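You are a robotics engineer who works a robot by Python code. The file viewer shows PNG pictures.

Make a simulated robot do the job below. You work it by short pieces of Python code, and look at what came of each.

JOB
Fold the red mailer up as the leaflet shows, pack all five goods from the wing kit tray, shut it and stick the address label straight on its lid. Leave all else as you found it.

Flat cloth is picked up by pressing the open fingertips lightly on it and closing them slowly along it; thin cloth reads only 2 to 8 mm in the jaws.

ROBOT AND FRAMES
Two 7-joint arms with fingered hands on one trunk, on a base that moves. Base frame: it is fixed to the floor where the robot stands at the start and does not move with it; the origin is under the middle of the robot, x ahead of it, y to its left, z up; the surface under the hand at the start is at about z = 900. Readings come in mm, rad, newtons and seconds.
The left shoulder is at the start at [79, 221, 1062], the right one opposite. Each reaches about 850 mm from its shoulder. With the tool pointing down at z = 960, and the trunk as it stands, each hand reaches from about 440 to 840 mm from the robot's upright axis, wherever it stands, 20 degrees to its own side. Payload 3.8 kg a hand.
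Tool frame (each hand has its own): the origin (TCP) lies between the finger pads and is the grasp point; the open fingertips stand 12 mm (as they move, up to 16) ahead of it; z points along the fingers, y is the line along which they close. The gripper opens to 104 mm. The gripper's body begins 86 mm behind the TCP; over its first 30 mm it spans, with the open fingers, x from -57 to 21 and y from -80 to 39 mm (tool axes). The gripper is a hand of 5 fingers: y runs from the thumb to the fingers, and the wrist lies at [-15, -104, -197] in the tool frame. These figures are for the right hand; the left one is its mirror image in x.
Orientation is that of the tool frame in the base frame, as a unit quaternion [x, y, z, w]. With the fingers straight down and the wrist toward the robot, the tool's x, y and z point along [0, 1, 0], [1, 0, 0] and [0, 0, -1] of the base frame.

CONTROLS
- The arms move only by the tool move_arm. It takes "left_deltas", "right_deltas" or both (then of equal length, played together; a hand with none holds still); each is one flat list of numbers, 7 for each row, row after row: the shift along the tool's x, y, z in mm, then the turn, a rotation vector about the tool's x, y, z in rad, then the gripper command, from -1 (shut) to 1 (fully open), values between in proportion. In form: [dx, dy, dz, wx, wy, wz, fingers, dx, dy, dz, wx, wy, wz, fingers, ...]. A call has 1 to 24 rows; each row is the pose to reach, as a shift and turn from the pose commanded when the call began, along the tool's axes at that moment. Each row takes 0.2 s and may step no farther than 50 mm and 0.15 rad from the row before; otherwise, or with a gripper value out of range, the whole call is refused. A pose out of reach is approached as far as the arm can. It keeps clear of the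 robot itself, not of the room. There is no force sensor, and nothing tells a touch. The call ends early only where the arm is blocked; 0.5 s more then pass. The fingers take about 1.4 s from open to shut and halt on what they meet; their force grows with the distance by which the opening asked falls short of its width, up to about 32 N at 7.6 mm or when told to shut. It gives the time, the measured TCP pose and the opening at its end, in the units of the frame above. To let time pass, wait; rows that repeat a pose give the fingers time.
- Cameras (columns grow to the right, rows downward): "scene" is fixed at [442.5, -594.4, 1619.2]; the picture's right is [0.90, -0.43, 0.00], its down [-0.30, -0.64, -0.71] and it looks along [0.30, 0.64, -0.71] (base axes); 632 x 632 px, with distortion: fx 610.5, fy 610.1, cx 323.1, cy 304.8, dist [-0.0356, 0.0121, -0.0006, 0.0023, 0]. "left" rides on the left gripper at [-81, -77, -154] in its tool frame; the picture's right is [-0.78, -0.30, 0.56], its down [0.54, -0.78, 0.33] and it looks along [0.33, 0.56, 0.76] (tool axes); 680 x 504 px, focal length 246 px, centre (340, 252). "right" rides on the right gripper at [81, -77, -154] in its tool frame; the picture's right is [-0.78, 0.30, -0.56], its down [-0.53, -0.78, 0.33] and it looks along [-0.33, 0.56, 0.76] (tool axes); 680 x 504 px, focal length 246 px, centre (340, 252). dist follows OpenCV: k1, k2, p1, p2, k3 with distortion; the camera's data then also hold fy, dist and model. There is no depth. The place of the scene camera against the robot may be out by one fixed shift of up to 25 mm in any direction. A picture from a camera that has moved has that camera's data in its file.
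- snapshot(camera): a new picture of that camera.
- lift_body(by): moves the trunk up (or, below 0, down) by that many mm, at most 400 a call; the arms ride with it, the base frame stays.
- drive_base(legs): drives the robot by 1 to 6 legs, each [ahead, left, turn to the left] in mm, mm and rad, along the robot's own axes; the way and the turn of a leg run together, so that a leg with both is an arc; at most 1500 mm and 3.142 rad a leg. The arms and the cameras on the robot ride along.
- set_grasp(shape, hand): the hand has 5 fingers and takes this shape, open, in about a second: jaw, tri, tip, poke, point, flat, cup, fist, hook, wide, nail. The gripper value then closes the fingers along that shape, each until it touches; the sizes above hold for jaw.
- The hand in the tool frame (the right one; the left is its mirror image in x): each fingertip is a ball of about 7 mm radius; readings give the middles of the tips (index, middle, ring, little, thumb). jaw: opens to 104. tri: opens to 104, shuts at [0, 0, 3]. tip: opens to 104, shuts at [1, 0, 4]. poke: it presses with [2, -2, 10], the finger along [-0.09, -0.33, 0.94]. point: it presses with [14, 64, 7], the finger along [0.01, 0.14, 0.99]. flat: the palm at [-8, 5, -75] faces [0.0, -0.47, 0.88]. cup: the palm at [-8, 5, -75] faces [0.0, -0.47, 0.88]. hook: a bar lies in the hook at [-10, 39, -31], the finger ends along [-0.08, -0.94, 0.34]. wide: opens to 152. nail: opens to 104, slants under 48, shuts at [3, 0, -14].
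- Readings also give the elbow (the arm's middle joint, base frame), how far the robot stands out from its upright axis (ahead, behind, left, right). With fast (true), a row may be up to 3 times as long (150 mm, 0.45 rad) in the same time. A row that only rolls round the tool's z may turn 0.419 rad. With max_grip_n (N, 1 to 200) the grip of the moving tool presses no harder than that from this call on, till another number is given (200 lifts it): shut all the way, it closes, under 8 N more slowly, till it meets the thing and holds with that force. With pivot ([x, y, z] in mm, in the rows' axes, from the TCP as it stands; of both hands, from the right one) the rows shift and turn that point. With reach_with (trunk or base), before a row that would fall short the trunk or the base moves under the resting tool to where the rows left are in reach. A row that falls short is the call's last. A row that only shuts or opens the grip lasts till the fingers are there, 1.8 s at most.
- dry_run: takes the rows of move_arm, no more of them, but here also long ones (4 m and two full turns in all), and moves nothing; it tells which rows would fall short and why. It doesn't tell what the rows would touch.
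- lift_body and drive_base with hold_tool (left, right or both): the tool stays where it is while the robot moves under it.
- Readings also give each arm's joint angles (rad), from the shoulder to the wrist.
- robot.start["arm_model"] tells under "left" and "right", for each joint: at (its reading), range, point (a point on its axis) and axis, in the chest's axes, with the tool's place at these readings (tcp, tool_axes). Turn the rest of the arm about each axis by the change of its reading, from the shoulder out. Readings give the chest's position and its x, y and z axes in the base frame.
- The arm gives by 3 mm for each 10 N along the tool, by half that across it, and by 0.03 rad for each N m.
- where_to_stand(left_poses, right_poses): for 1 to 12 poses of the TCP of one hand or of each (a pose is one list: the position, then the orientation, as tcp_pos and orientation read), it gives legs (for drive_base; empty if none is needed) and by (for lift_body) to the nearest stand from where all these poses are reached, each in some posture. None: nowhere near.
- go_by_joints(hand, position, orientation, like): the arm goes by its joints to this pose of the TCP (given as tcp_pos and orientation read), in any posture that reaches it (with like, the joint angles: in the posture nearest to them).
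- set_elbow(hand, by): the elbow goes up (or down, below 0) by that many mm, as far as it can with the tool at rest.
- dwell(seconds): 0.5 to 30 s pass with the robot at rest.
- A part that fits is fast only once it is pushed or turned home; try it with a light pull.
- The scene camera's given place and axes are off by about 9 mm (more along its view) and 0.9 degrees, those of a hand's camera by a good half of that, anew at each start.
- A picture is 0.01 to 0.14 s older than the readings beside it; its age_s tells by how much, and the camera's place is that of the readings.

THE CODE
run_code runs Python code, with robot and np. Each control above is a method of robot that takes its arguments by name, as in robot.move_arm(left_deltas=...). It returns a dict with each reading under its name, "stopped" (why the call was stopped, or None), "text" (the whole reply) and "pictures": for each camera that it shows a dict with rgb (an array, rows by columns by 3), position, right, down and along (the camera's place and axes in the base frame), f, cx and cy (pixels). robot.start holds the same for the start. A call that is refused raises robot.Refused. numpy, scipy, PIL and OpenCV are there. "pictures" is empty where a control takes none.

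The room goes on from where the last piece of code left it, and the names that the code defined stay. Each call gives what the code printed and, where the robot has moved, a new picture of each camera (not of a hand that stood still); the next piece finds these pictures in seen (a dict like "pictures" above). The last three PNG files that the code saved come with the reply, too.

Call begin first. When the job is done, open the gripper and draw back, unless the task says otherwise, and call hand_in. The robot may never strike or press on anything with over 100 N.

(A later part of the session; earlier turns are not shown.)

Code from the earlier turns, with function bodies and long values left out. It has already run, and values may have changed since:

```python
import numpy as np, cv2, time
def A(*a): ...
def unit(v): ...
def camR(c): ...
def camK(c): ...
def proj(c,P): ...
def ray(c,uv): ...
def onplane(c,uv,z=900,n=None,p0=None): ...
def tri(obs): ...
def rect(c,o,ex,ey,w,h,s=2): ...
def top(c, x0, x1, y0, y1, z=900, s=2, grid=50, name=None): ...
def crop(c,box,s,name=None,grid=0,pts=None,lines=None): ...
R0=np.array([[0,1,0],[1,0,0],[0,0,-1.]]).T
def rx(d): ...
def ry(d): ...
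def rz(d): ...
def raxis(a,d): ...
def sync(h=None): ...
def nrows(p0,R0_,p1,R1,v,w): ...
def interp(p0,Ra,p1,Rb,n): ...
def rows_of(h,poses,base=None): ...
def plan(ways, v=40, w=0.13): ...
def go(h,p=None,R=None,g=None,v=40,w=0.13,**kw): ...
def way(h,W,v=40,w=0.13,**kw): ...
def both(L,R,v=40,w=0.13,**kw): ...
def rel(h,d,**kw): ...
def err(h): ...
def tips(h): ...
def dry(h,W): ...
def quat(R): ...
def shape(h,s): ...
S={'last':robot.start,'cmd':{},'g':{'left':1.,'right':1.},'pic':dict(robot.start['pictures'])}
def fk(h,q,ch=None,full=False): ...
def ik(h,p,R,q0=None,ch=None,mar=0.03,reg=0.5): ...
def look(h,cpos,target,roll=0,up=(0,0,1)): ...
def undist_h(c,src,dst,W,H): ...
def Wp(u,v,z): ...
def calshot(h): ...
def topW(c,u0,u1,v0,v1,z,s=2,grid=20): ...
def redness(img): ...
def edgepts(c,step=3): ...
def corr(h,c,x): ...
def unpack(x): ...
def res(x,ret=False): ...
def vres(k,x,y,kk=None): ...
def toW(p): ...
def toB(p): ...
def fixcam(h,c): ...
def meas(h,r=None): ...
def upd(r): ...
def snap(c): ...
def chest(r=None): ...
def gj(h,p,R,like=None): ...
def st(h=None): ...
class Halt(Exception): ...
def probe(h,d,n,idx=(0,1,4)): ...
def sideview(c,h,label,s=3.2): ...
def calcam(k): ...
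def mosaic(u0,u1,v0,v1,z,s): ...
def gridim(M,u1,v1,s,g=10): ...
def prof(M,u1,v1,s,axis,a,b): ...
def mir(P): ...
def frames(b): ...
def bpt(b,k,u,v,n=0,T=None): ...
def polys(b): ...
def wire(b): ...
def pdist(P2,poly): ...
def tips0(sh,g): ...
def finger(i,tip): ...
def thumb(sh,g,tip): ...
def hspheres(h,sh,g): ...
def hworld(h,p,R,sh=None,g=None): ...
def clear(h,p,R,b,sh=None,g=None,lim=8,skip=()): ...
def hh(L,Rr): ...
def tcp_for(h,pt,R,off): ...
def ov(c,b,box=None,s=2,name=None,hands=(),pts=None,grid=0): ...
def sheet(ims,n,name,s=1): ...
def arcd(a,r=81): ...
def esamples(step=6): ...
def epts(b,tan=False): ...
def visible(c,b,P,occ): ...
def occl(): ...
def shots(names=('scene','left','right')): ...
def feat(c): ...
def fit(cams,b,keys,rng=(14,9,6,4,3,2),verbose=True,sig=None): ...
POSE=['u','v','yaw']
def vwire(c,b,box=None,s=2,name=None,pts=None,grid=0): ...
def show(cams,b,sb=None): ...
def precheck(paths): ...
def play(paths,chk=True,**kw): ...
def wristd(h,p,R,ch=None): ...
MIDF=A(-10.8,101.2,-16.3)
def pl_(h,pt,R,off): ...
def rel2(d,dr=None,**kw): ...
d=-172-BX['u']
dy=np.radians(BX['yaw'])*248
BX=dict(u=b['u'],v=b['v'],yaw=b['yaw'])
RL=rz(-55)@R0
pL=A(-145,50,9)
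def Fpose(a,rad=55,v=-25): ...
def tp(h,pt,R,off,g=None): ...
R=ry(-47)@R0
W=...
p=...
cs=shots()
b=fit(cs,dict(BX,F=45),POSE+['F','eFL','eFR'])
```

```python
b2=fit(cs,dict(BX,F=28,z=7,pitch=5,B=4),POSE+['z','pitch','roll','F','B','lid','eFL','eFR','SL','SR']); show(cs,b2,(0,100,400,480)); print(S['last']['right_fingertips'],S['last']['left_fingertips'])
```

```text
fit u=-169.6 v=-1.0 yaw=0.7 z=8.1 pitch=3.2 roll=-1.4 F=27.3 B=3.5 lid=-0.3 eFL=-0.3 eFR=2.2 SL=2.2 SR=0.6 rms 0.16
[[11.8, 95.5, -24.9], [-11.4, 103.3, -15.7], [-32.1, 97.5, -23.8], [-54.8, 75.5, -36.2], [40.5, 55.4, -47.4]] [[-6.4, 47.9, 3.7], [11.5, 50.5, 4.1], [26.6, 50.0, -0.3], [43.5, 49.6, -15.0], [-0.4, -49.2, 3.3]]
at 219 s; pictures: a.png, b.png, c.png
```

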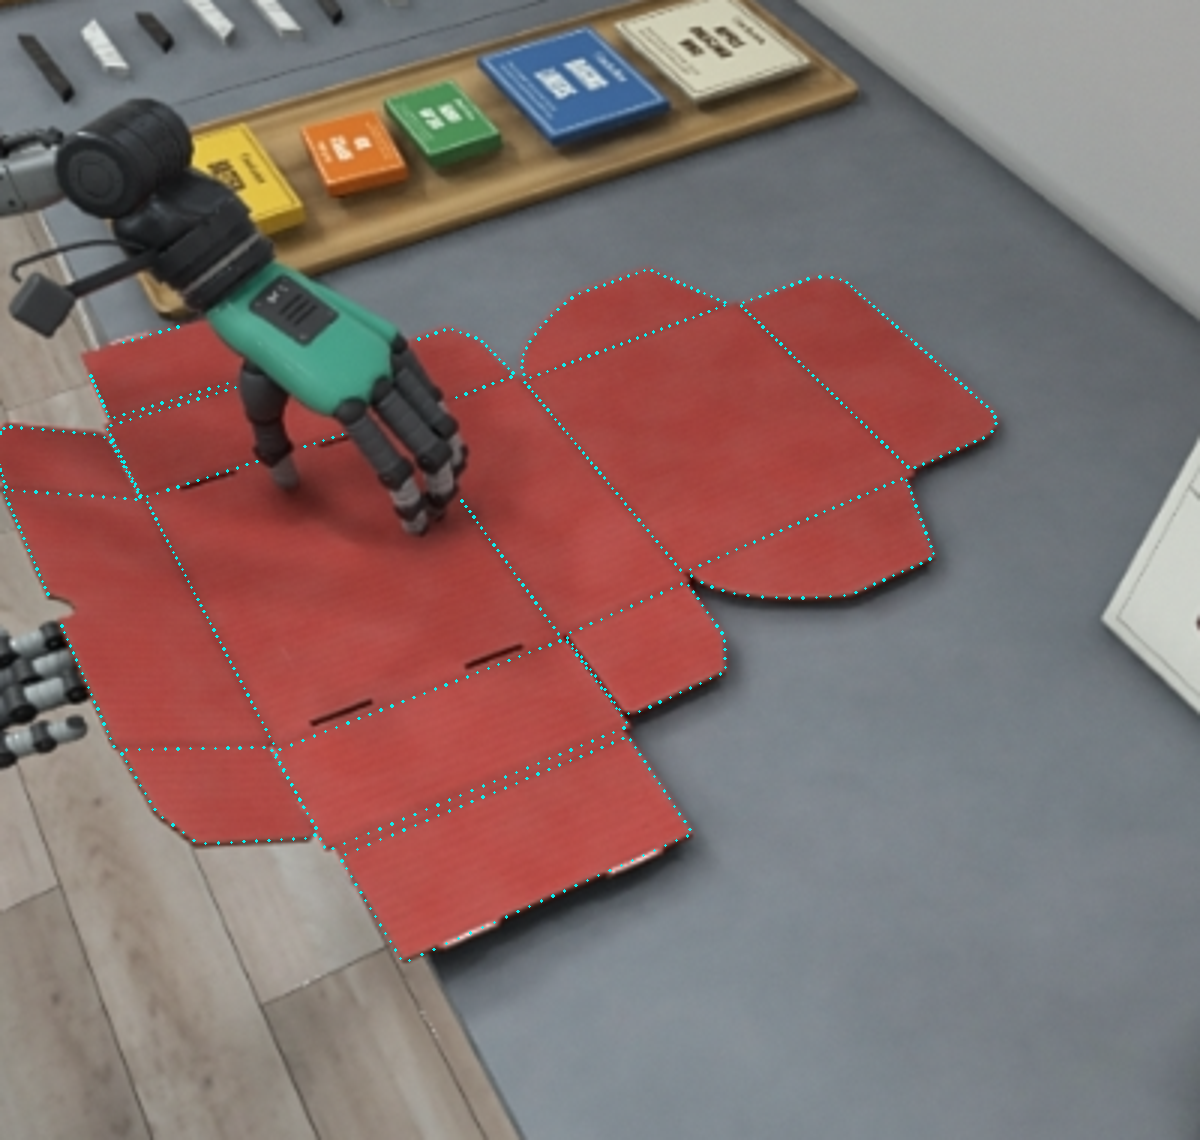

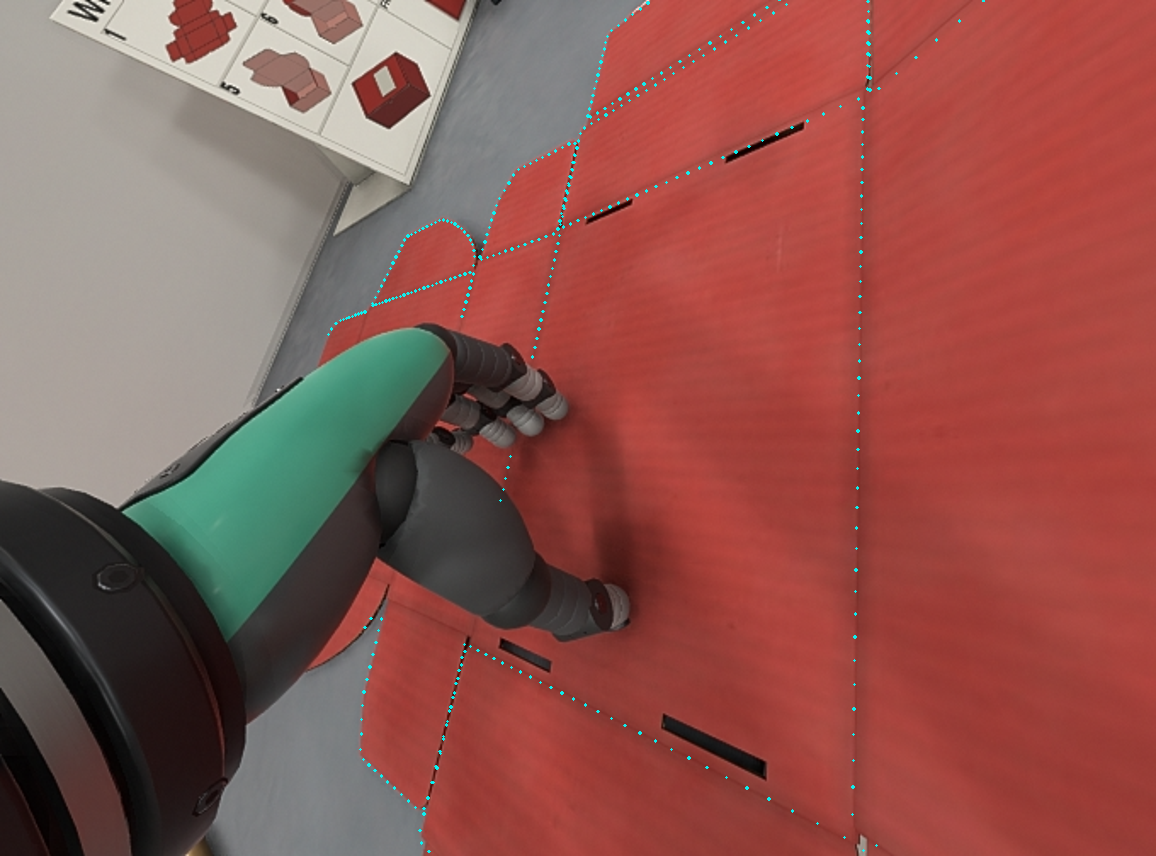

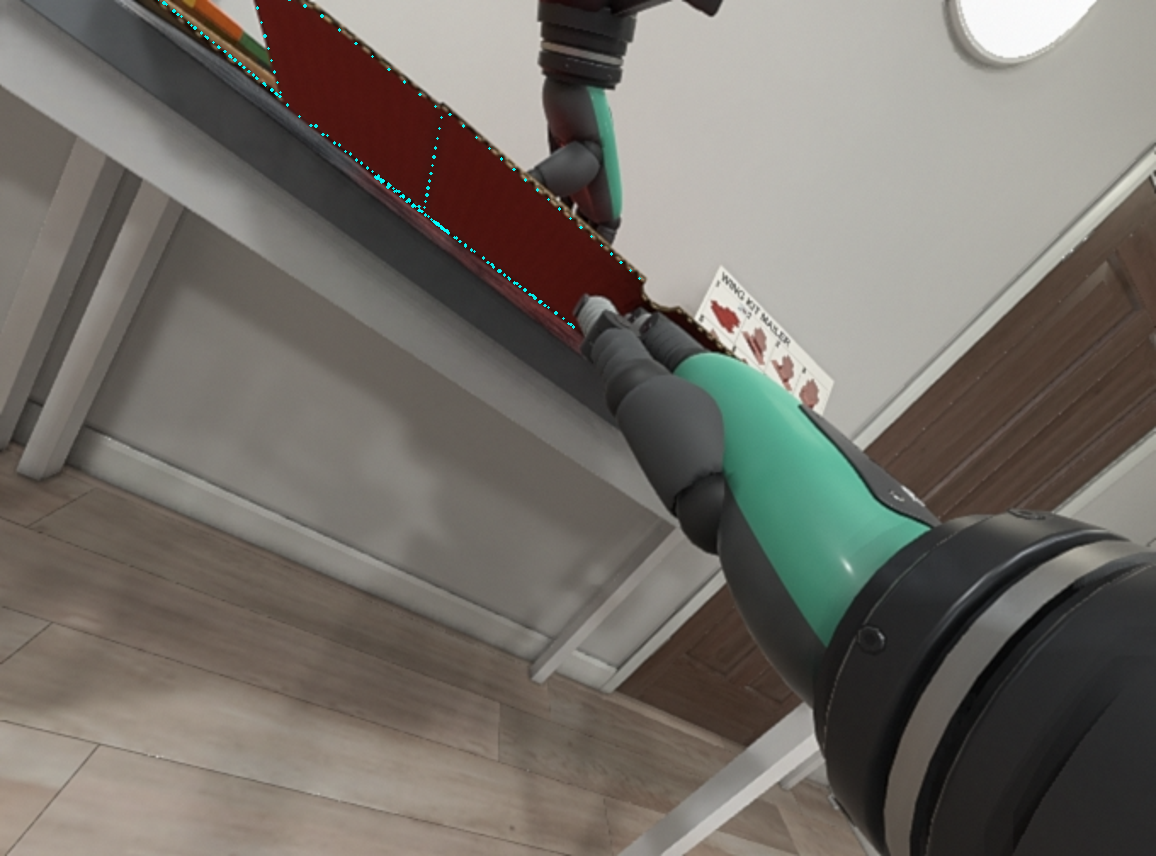

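```python
print(S['last']['chest position'],S['last']['chest axes'],S['last']['trunk travel left (down, up)'],chest()[0])
for i in range(3):
    rel('left',(0,0,-2)); print(S['cmd']['left'][0],meas('left')[0],err('left')[1],meas('right')[0],chest()[0],S['last']['right_fingertips'][1])
cs=shots(); b2=fit(cs,b2,POSE+['z','pitch','roll','F','B'])
```

```text
[-154.3, 173.0, 1167.8] [[0.9851, 0.1218, -0.1217], [-0.1226, 0.9925, 0.0007], [0.1208, 0.0142, 0.9926]] [-240.0, 216.0] [-777.844   -9.395  267.8  ]
[-145.   50.    7.] [-145.22    46.835   18.3  ] [ 0.2 -0.1 -0.1] [-368.206  -15.142  -44.4  ] [-777.757   -9.506  267.8  ] [-10.0, 105.0, -17.9]
[-145.   50.    5.] [-147.639   48.446   16.9  ] [0.5 0.2 0.1] [-367.375  -14.137  -42.8  ] [-778.291   -8.936  267.8  ] [-11.8, 106.7, -19.5]
[-145.   50.    3.] [-145.865   46.512   15.3  ] [-0.1 -0.1  0.1] [-367.61  -14.41  -42.3 ] [-778.067   -9.569  267.9  ] [-10.7, 109.8, -26.6]
fit u=-159.0 v=-5.4 yaw=5.2 z=-1.6 pitch=0.1 roll=0.0 F=43.5 B=0.8 rms 0.19
at 221 s; pictures: scene, left
```

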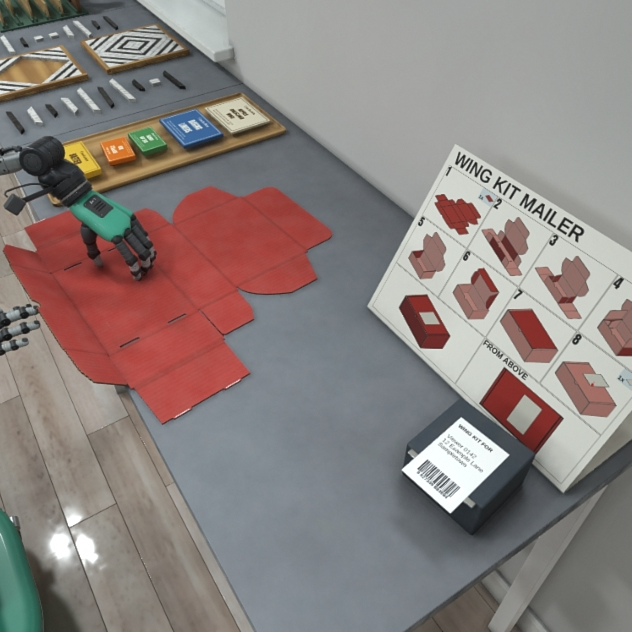

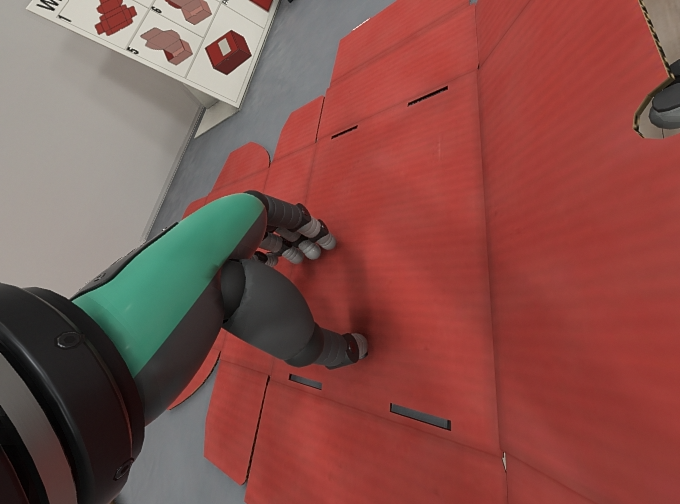

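```python
print(S['last']['right_fingertips']); print(tips('right')); st()
crop(cs[2],(250,100,480,280),5,'a.png'); crop(cs[0],(0,250,120,400),7,'b.png',pts=tips('right'))
T=frames(b2); print((tips('right')-T['F'][1])@T['F'][0])
```

```text
[[11.8, 95.5, -24.9], [-10.7, 109.8, -26.6], [-32.1, 97.5, -23.8], [-54.8, 75.5, -36.2], [40.5, 55.4, -47.4]]
[[-311.056   -3.072   38.648]
 [-301.411  -25.645   49.185]
 [-309.075  -46.984   39.036]
 [-333.99   -69.532   34.152]
 [-355.998   25.904   29.784]]
left jaw p [-145.9   46.5   15.3] err [-0.9 -3.5 12.3] [-0.1 -0.1  0.1] w 74.9 q [ 1.25  0.38 -0.95  1.16  1.25 -1.18 -0.4 ] elb [-475.  301.  162.]
right flat p [-367.6  -14.4  -42.3] err [-2.4 -1.3  0. ] [ 0.1 -0.2 -0.3] w 0.0 q [ 0.54  0.53 -1.38  2.17 -0.83 -1.5   1.42] elb [-624. -352.   22.]
[[-157.813   16.111  -21.072]
 [-159.619   -7.234   -8.212]
 [-159.551  -27.801  -22.144]
 [-175.634  -48.007  -44.192]
 [-182.188   49.025  -56.575]]
at 221 s; pictures: a.png, b.png
```

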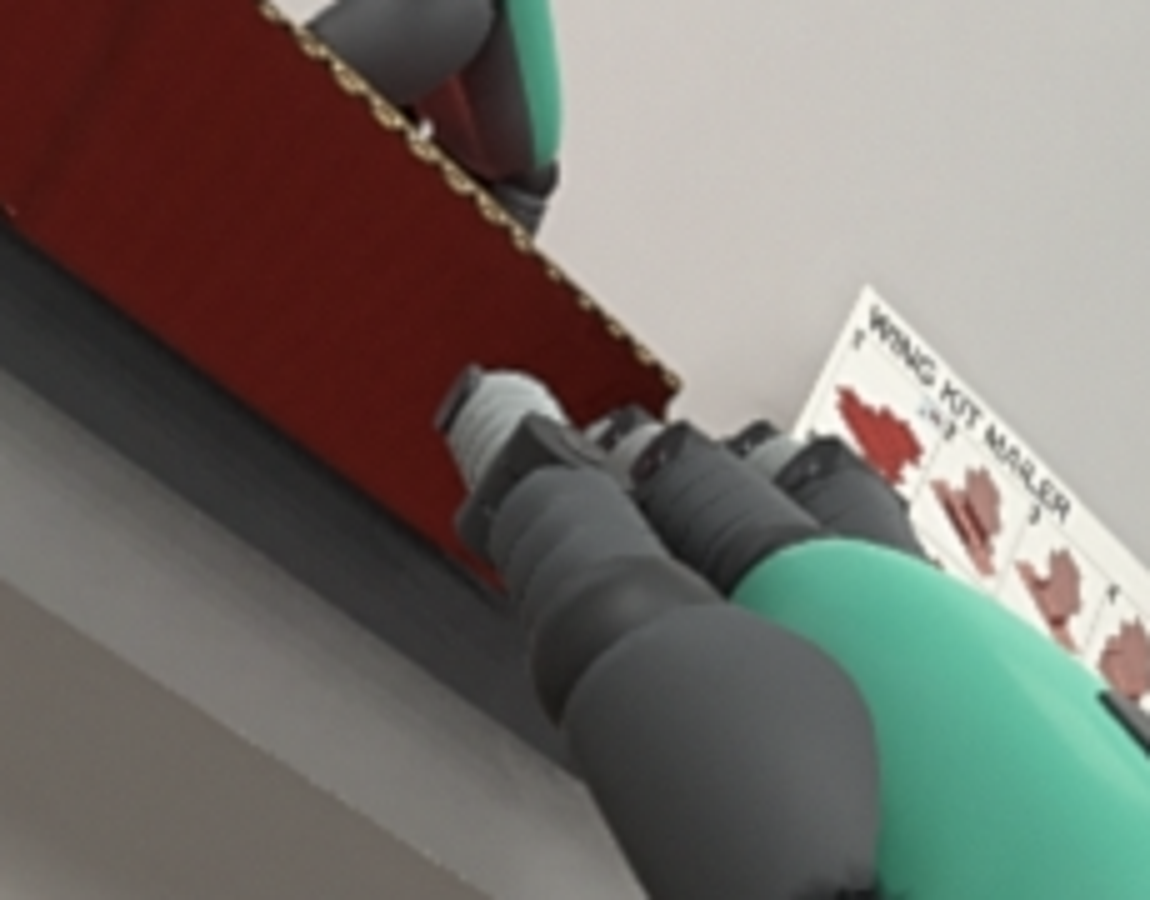

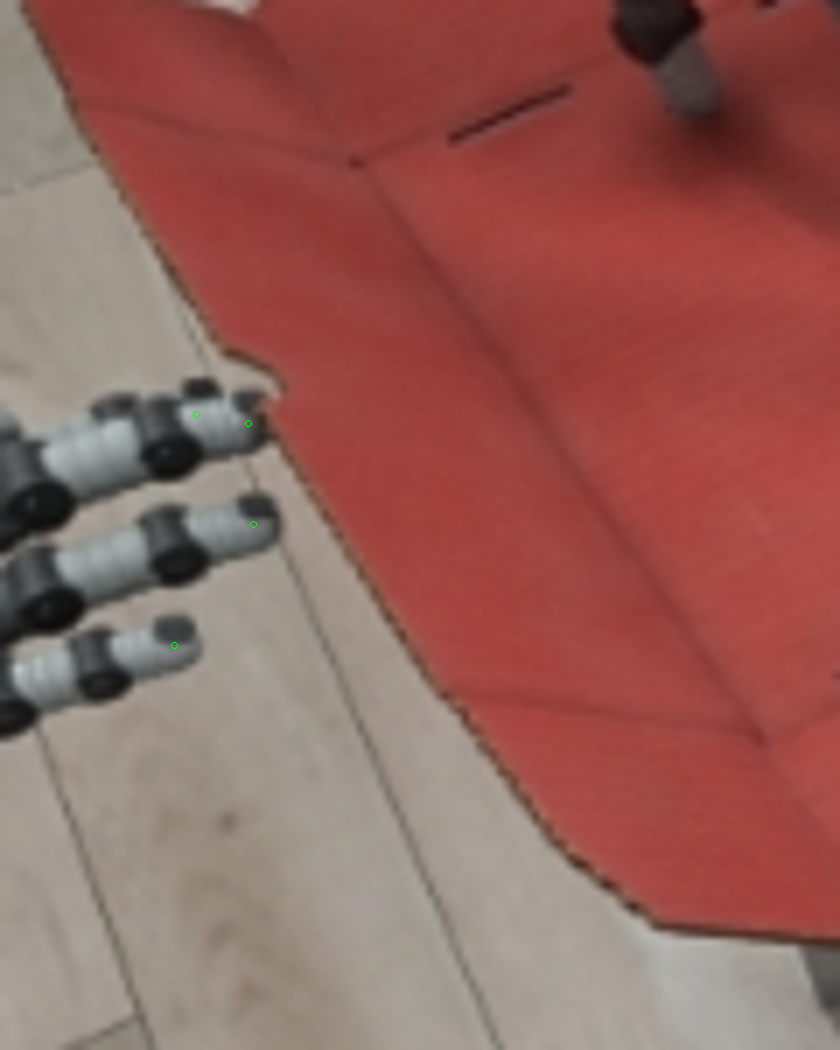

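```python
rel('right',(-30,0,-8),v=6); st(); print(S['last']['right_fingertips'][1])
cs=shots(); b3=fit(cs,dict(BX,u=b2['u'],v=b2['v'],yaw=b2['yaw'],F=30),POSE+['F'],rng=(25,14,9,6,4,3,2))
for i in range(4): rel('left',(0,0,4)); print(S['cmd']['left'][0],err('left'),S['last']['left_width'])
```

```text
left jaw p [-145.6   46.2   15.5] err [-0.6 -3.8 12.5] [ 0.  -0.1  0.1] w 79.9 q [ 1.25  0.38 -0.95  1.16  1.25 -1.18 -0.4 ] elb [-476.  300.  160.]
right flat p [-396.3  -12.3  -51. ] err [-1.1  0.8 -0.7] [-0.1 -0.1 -0.1] w 0.0 q [ 0.48  0.54 -1.43  2.2  -0.91 -1.53  1.43] elb [-642. -355.   16.]
[-10.7, 106.2, -19.2]
fit u=-158.8 v=-5.6 yaw=5.2 F=19.4 rms 0.20
[-145.   50.    7.] (array([-1. , -3. ,  8.2]), array([-0.1, -0.1,  0.1])) 81.0
[-145.   50.   11.] (array([-1.7, -2.3,  3.1]), array([-0.3, -0.1, -0.2])) 82.6
[-145.   50.   15.] (array([-1.9, -0.3,  0.6]), array([-0.1,  0.1,  0.1])) 83.5
[-145.   50.   19.] (array([-1.7, -1. ,  1.1]), array([-0.1, -0. ,  0.1])) 84.5
at 225 s; pictures: scene, right, left
```

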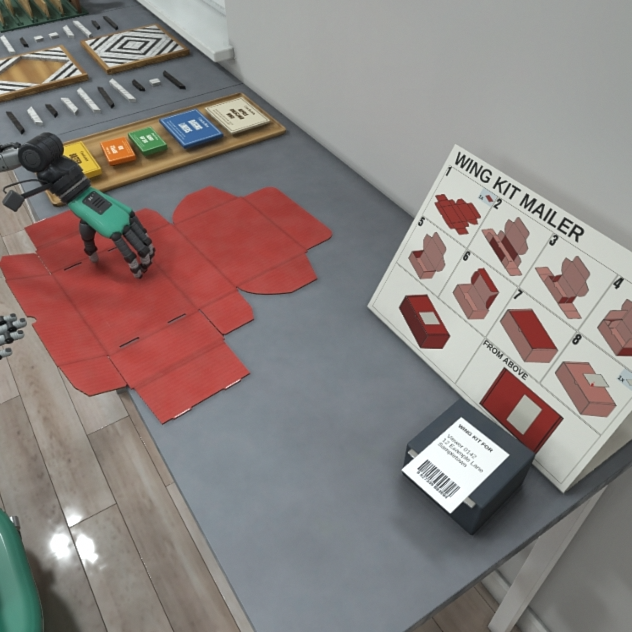

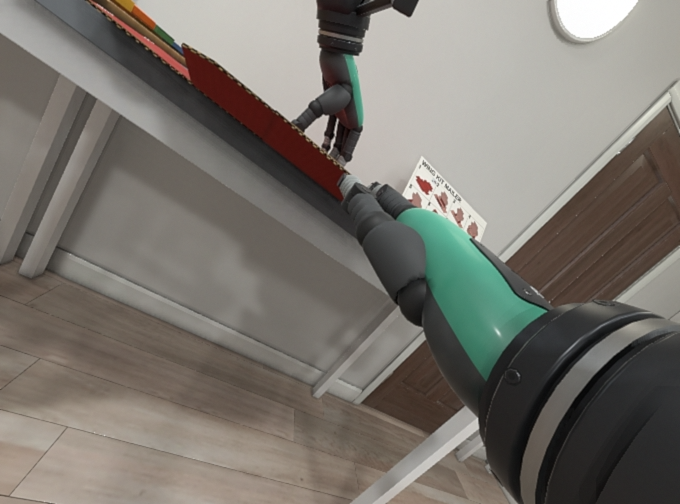

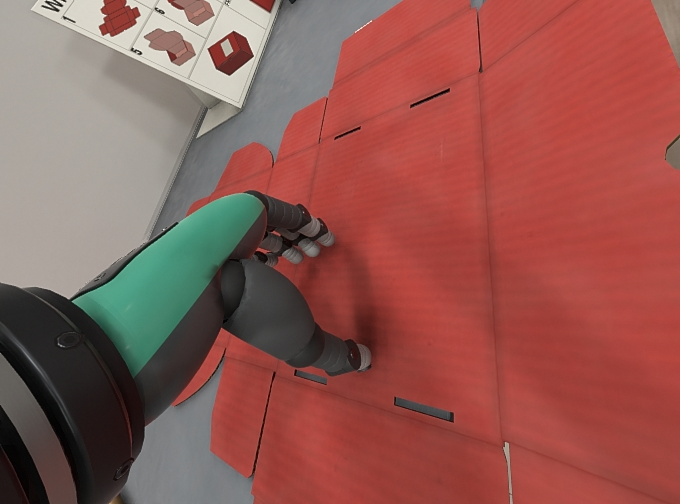

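```python
BX=b3
def BR(b=None): return rz((b or BX).get('yaw',0))
def bp(u,v,z,b=None):
    b=b or BX; return A(b['u'],b['v'],0)+rz(b.get('yaw',0))@A(u,v,z)
def thumb_off(g): return A(0,-(7.5+26*(g+1)),2.6)
def mid_off(g): return A(-11.3,7.5+26*(g+1),4)
RL=BR()@rz(-62)@R0; pL=tcp_for('left',bp(-25,103,10.5),RL,thumb_off(1))
print(pL,wristd('left',pL,RL),clear('left',pL,RL,dict(BX,F=122),'jaw',1,lim=10))
gR=0.2
def Fpose(a,rad=63,v=-65):
    R=BR()@rz(15)@ry(np.interp(a,[15,70,125],[-68,-42,-12]))@R0
    return tcp_for('right',bpt(dict(BX,F=a),'F',-81.2-rad,v,-8.6),R,thumb_off(gR)),R,gR
for a in [15,30,45,70,90,110,122]:
    p,R,_=Fpose(a); print(a,p,wristd('right',p,R),clear('right',p,R,dict(BX,F=a),'jaw',gR,lim=10),hh((pL,RL,'jaw',1),(p,R,'jaw',gR)))
```

```text
[-160.396   44.89    13.1  ] 540 {'base': ('idx3', -1.4), 'F': ('th1', 6.9), 'table': ('idx3', 0.4)}
15 [-285.275  -79.188   47.355] 351 {'F': ('th3', 0.3)} (126.0, 'palm', 'idx3')
30 [-276.888  -77.272   61.634] 330 {'F': ('th3', 0.3)} (113.5, 'palm', 'idx3')
45 [-264.745  -75.082   73.738] 320 {'F': ('th3', 0.3)} (99.5, 'palm', 'idx3')
70 [-237.942  -71.03    86.587] 332 {'F': ('th3', 0.3)} (73.3, 'idx1', 'idx3')
90 [-212.513  -67.491   87.711] 366 {'F': ('th3', 0.3)} (52.7, 'idx1', 'idx3')
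110 [-187.131  -64.254   80.434] 413 {'F': ('th3', 0.3)} (39.1, 'idx1', 'idx3')
122 [-173.083  -62.577   72.135] 444 {'F': ('th3', 0.3)} (34.5, 'idx1', 'idx3')
at 225 s; pictures: none, as the robot has not moved
```

```python
rel('left',(0,0,20)); go('left',pL+A(0,0,20),RL,g=1); go('left',pL+A(0,0,2),v=10); go('left',pL+A(0,0,-9),v=4); st('left')
p,R,_=Fpose(15)
rel('right',(-10,0,0)); 
way('right',[(A(-400,-20,-10),None),(p+A(-45,30,-4),R)],v=25); shape('right','jaw'); go('right',g=gR)
print(tips('right')[[0,4]])
way('right',[(p+A(-40,0,-6),R),(p+A(0,0,-6),R)],v=20)
cs=shots(); b=fit(cs,BX,POSE+['F'])
way('right',[Fpose(a) for a in range(15,71,5)],v=8); st()
cs=shots(); b=fit(cs,dict(BX,F=68),POSE+['z','pitch','F'],rng=(25,14,9,6,4,3,2)); show(cs[:1],b,(0,100,400,480))
```

```text
left jaw p [-160.8   44.8   11.9] err [-0.4 -0.   7.8] [-0.8 -0.9  0.1] w 93.9 q [ 1.2   0.42 -0.93  1.25  1.24 -1.17 -0.39] elb [-484.  313.  151.]
[[-320.044  -38.222   78.567]
 [-345.919  -53.783    7.735]]
fit u=-159.0 v=-5.5 yaw=5.2 F=19.4 rms 0.18
left jaw p [-160.5   44.6   14.3] err [-0.1 -0.3 10.2] [-0.4 -0.8  0.4] w 92.1 q [ 1.21  0.42 -0.93  1.25  1.24 -1.18 -0.38] elb [-485.  310.  153.]
right jaw p [-240.6  -71.3   85.9] err [-2.6 -0.2 -0.7] [ 0.1 -0.3 -0.1] w 62.3 q [ 1.11  0.97 -1.29  2.22 -0.12 -0.87  1.38] elb [-575. -455.  167.]
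fit u=-157.2 v=-7.2 yaw=6.1 z=0.8 pitch=-0.0 F=65.2 rms 0.18
at 239 s; pictures: scene, right, left, a.png
```

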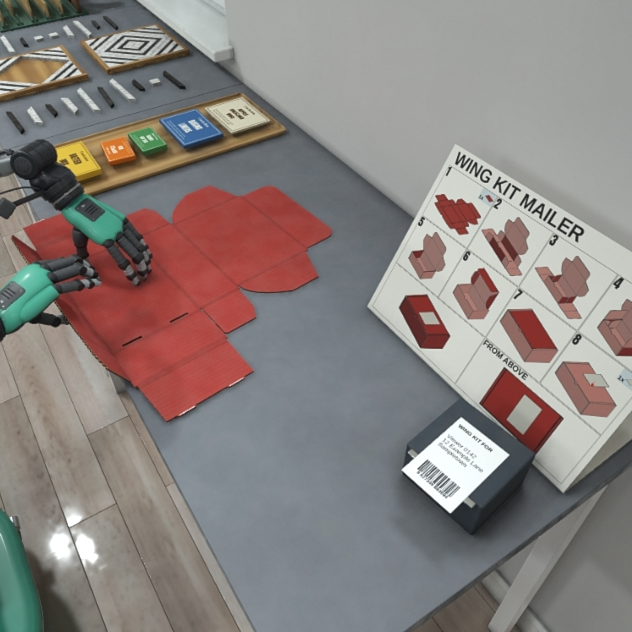

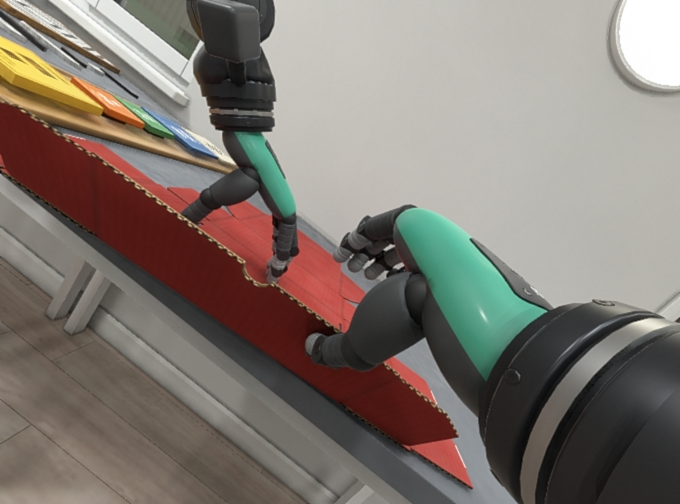

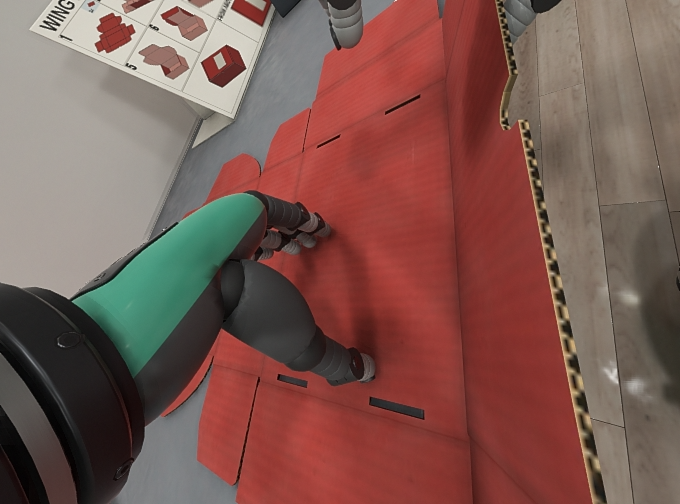

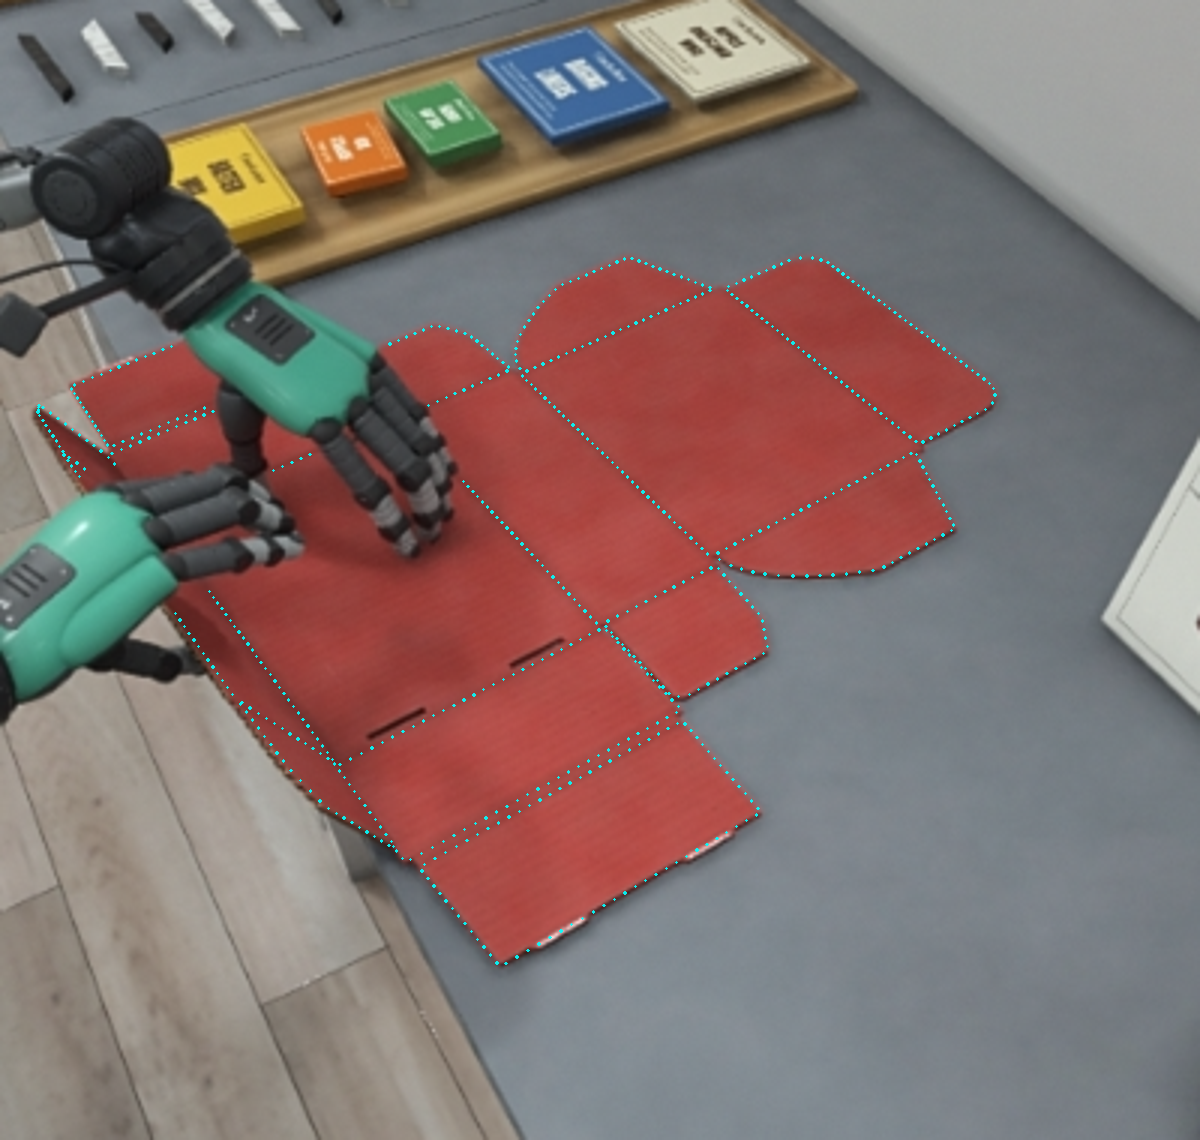

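```python
BX=dict(u=b['u'],v=b['v'],yaw=b['yaw'],F=b['F'])
way('right',[Fpose(a) for a in range(70,101,5)],v=8); st()
cs=shots(); b=fit(cs,dict(BX,F=97),POSE+['F'],rng=(25,14,9,6,4,3,2)); BX=b
way('right',[Fpose(a) for a in range(100,119,3)],v=8); st()
cs=shots(); b=fit(cs,dict(BX,F=115),POSE+['F','eFL','eFR'],rng=(25,14,9,6,4,3,2)); BX=b; show(cs[:1],b,(0,100,400,480))
```

```text
left jaw p [-159.2   41.8   13.7] err [ 1.1 -3.1  9.6] [-0.7 -0.9  0.3] w 90.6 q [ 1.21  0.42 -0.93  1.25  1.24 -1.17 -0.39] elb [-483.  308.  150.]
right jaw p [-200.9  -67.8   85.8] err [-3.9  0.3  0.7] [0.2 0.  0.2] w 63.1 q [ 1.38  0.84 -1.36  1.99  0.5  -0.9   1.04] elb [-531. -428.  205.]
fit u=-155.2 v=-8.7 yaw=7.1 F=94.3 rms 0.21
left jaw p [-159.6   42.1   14. ] err [ 0.8 -2.8  9.9] [-0.7 -1.   0.2] w 92.9 q [ 1.2   0.42 -0.93  1.25  1.24 -1.17 -0.39] elb [-483.  312.  147.]
right jaw p [-175.3  -66.    77.7] err [-3.1  0.7  2.5] [ 0.3 -0.6  0.1] w 61.5 q [ 1.47  0.74 -1.38  1.79  0.78 -0.93  0.84] elb [-506. -403.  217.]
fit u=-154.8 v=-8.9 yaw=7.6 F=111.4 eFL=-4.9(?2) eFR=-3.7 rms 0.21
at 246 s; pictures: scene, right, a.png
```

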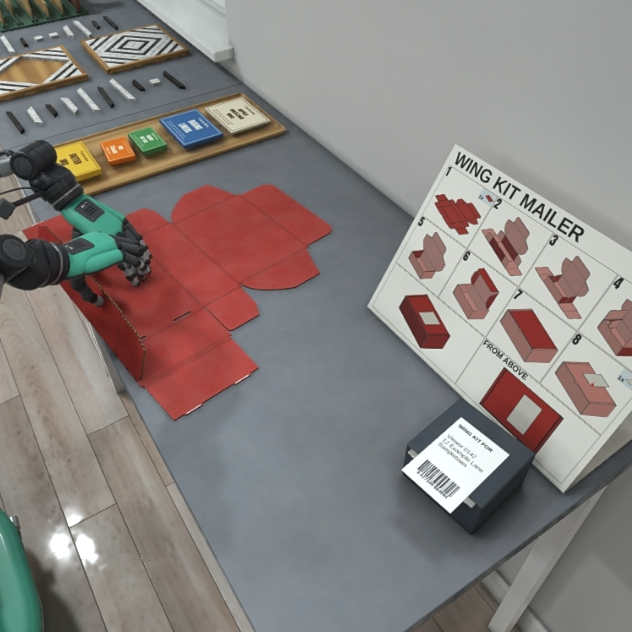

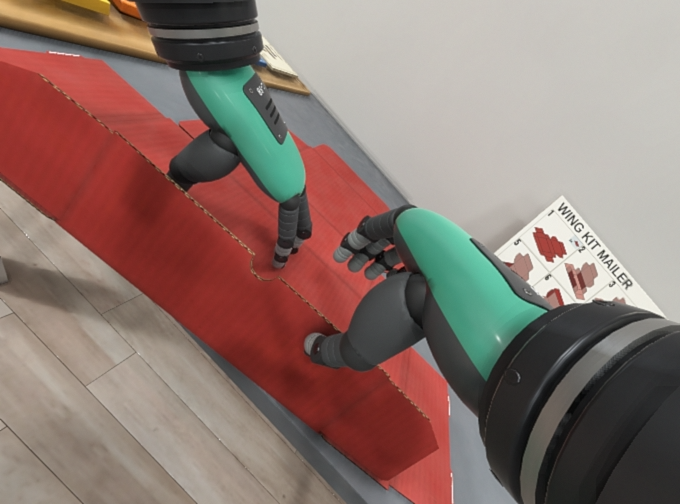

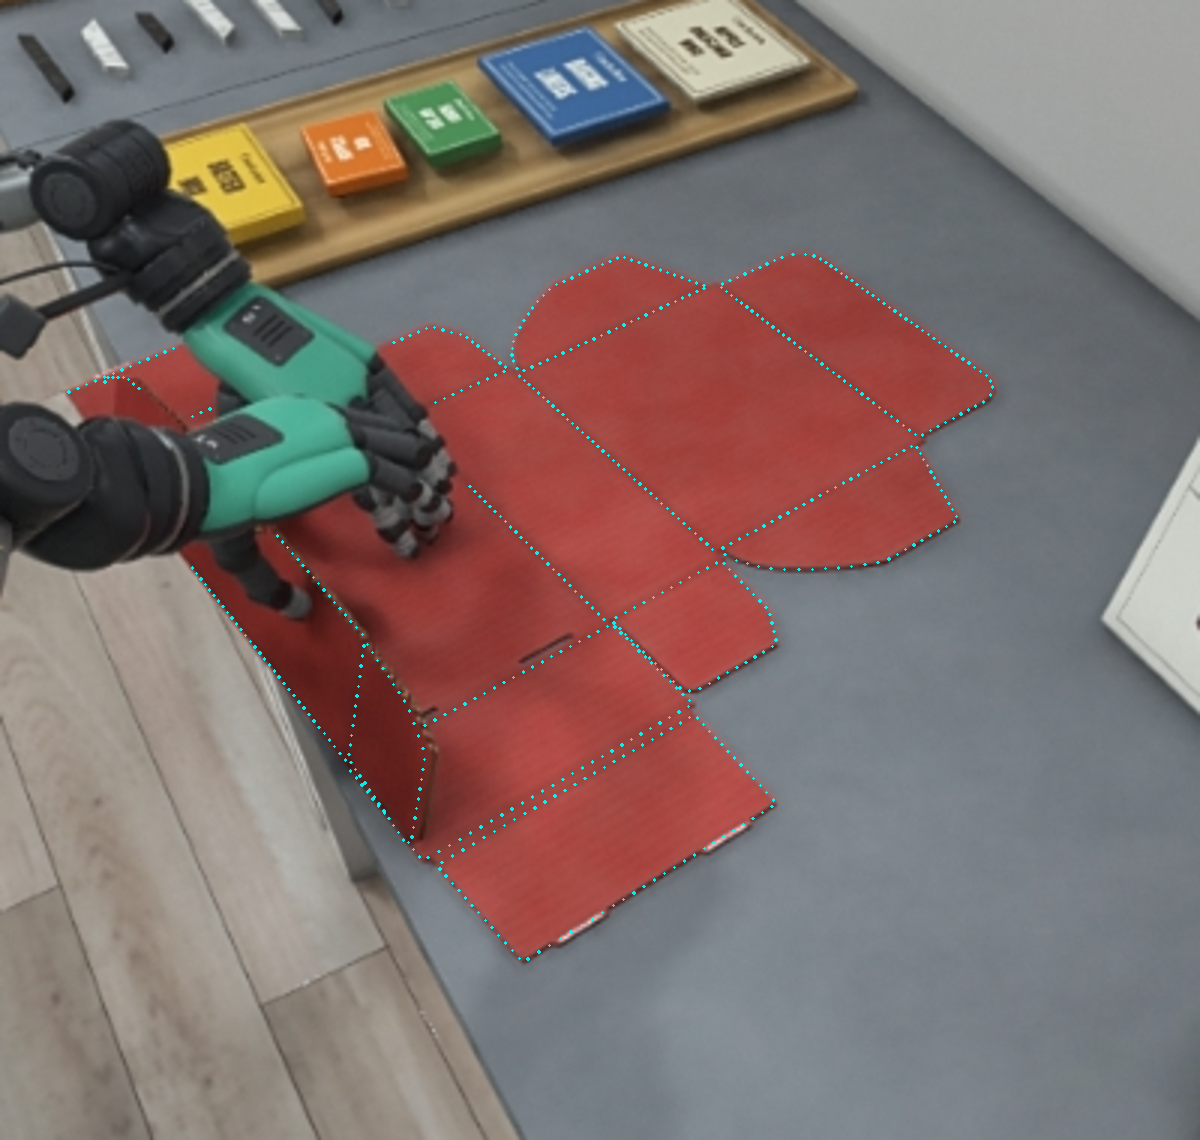

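```python
BX['eFL']=BX['eFR']=0
way('right',[Fpose(a) for a in range(115,59,-5)],v=10); st()
cs=shots(); b=fit(cs,dict(BX,F=85),POSE+['F','eFL','eFR'],rng=(25,14,9,6,4,3,2)); show(cs,b,(0,100,400,480))
```

```text
left jaw p [-159.6   42.    13.7] err [ 0.8 -2.9  9.6] [-0.9 -1.   0.1] w 90.5 q [ 1.21  0.42 -0.93  1.26  1.24 -1.17 -0.39] elb [-485.  311.  148.]
right jaw p [-244.8  -79.5   82.9] err [-2.2  0.2  0.2] [-0.2 -0.2 -0.3] w 62.7 q [ 1.03  1.03 -1.28  2.23 -0.3  -0.77  1.49] elb [-595. -467.  160.]
fit u=-153.9 v=-8.2 yaw=7.4 F=81.0 eFL=0.1 eFR=0.8 rms 0.19
at 251 s; pictures: scene, right, a.png, b.png, c.png
```

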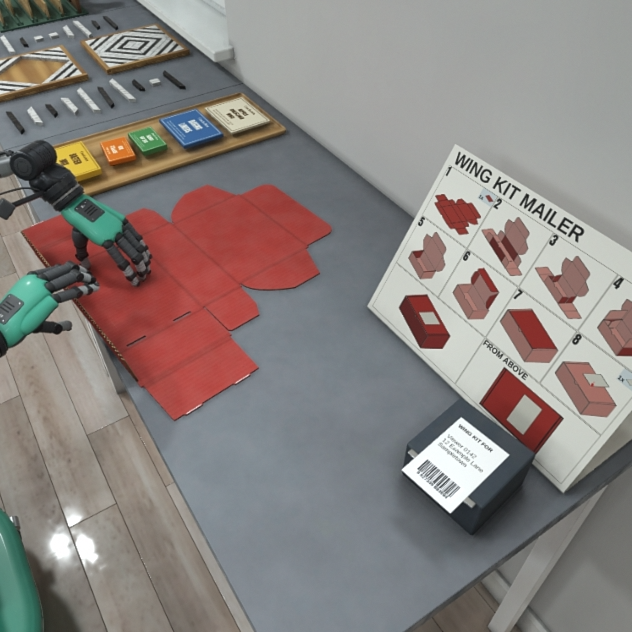

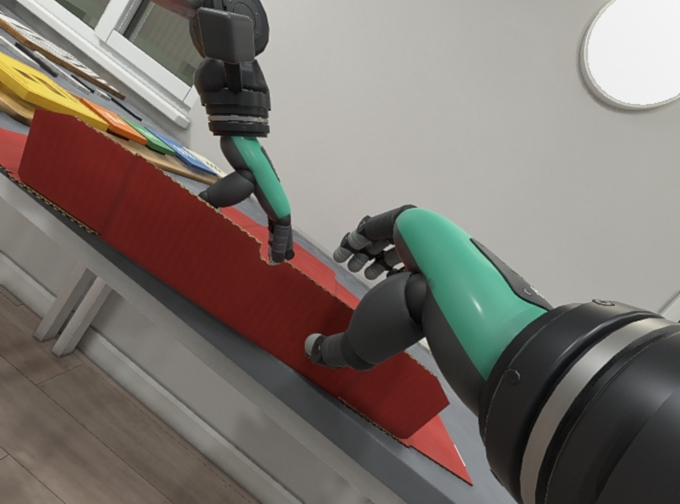

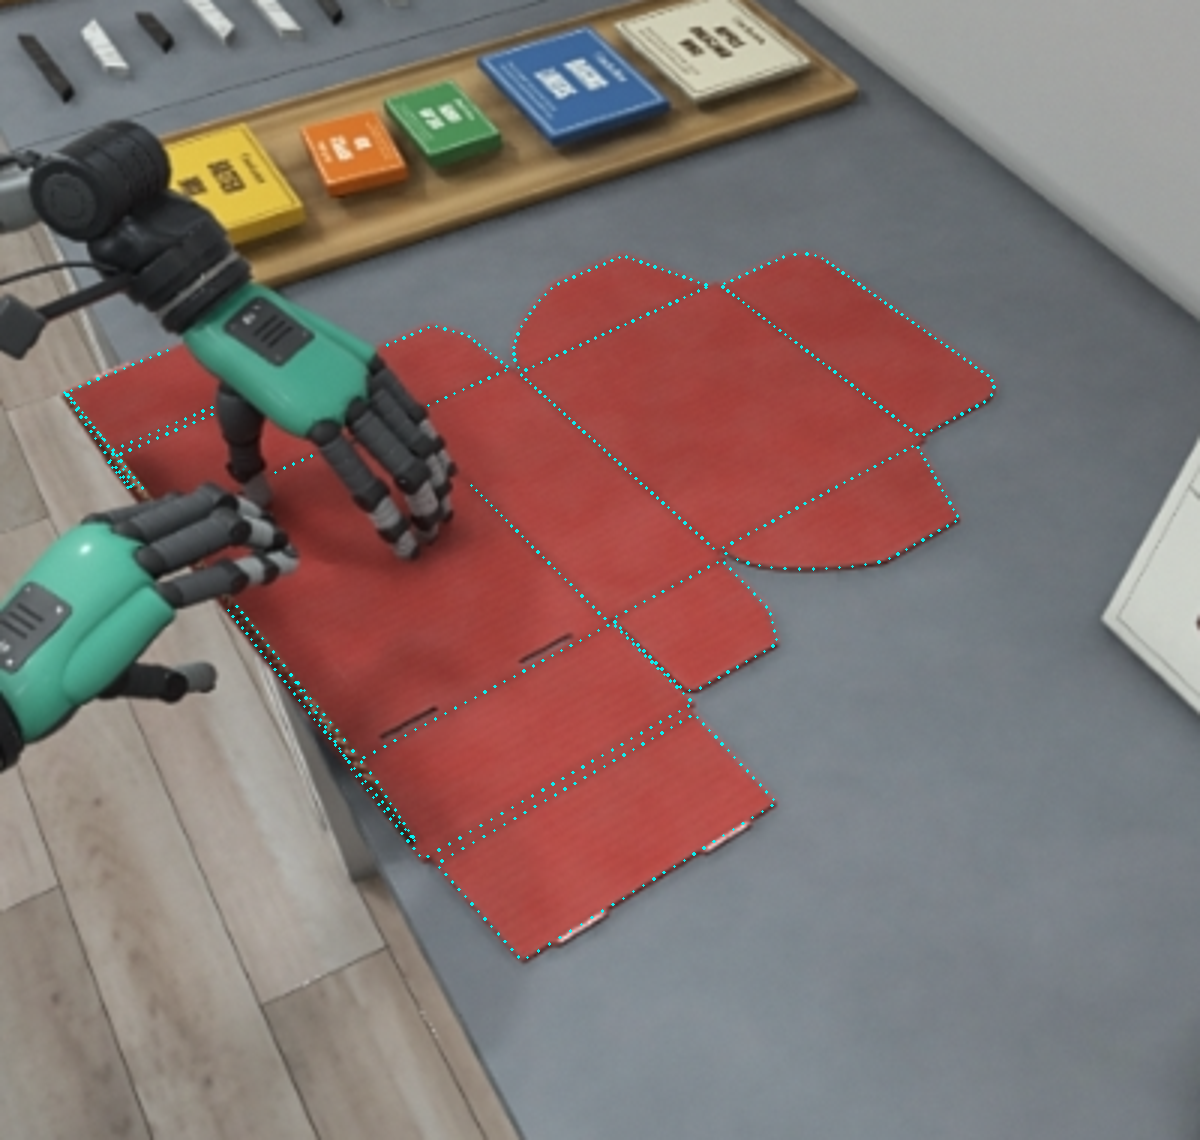

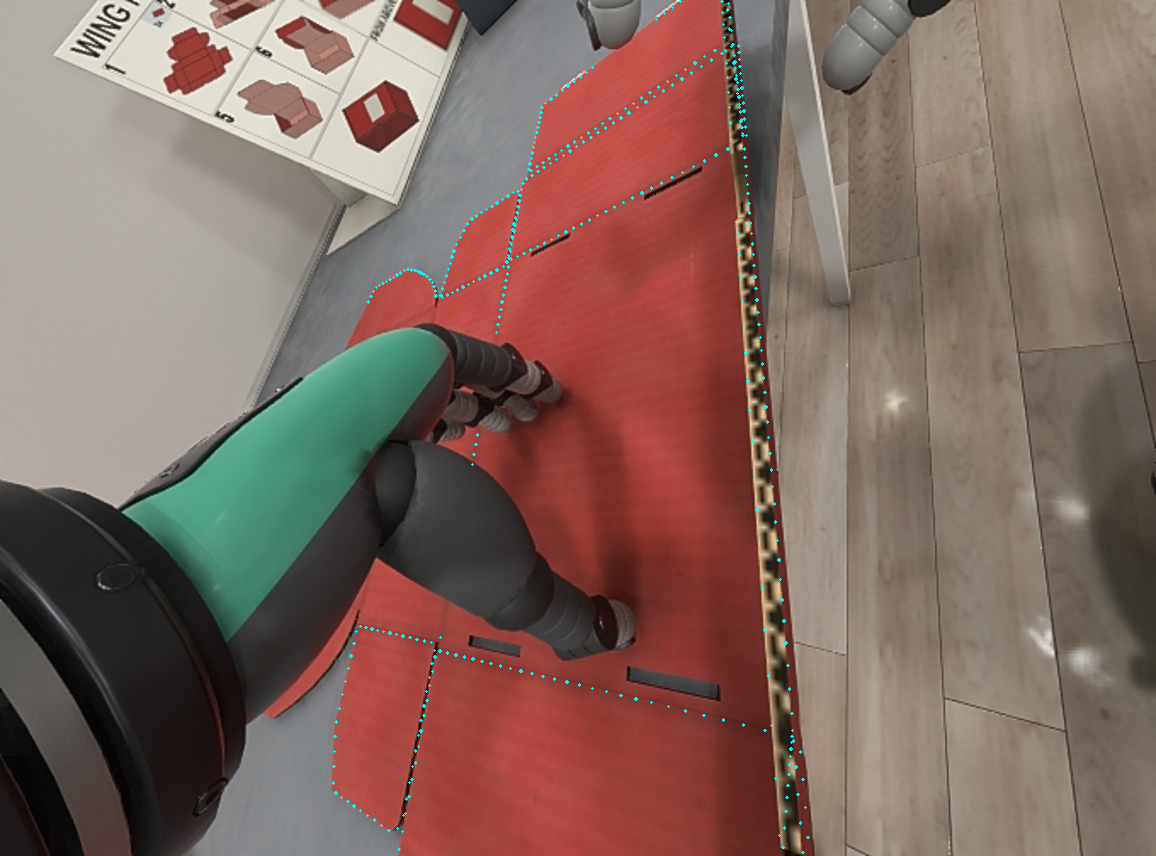

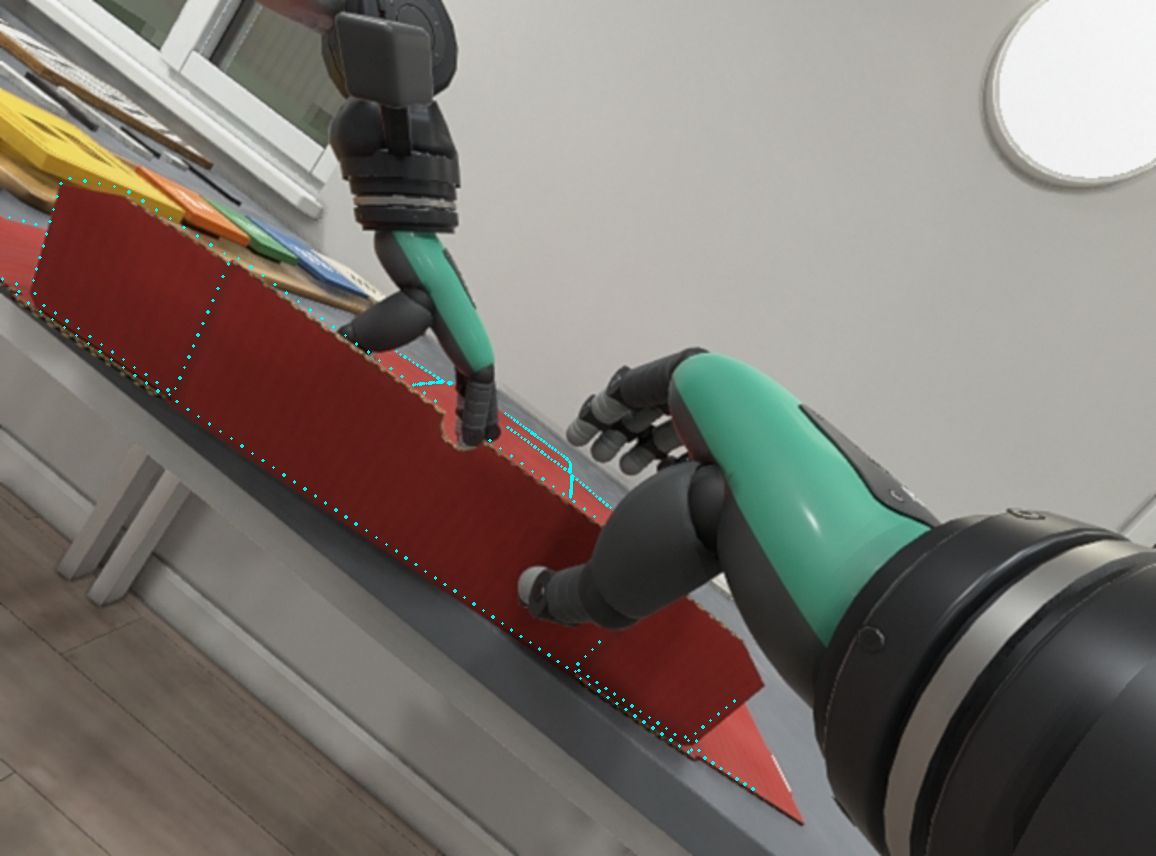

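```python
BX=dict(u=b['u'],v=b['v'],yaw=b['yaw'],F=b['F'])
print(clear('left',*meas('left'),dict(BX,F=122),lim=12), hh(meas('left'),Fpose(127)[:2]))
way('right',[Fpose(a) for a in list(range(65,121,5))+[123,126]],v=8); st()
cs=shots(); b=fit(cs,dict(BX,F=120),POSE+['F'],rng=(14,9,6,4,3,2)); BX=b
way('right',[Fpose(a) for a in range(120,69,-5)],v=10)
cs=shots(); BX=fit(cs,dict(BX,F=88),POSE+['F'])
```

```text
{'base': ('th3', -1.1), 'F': ('th1', 5.1), 'table': ('th3', 0.7)} (29.2, 'mid1', 'idx3')
left jaw p [-160.3   43.8   12.7] err [ 0.1 -1.1  8.6] [-0.7 -0.9  0.2] w 90.9 q [ 1.21  0.42 -0.93  1.25  1.24 -1.18 -0.39] elb [-481.  314.  150.]
right jaw p [-164.5  -64.8   70.4] err [-2.8  0.2  1.3] [ 0.   0.1 -0.2] w 63.3 q [ 1.52  0.68 -1.41  1.68  0.9  -0.95  0.76] elb [-495. -391.  222.]
fit u=-154.7 v=-8.9 yaw=7.6 F=119.4 rms 0.22
fit u=-153.8 v=-8.3 yaw=7.5 F=88.0 rms 0.21
at 260 s; pictures: scene, right
```

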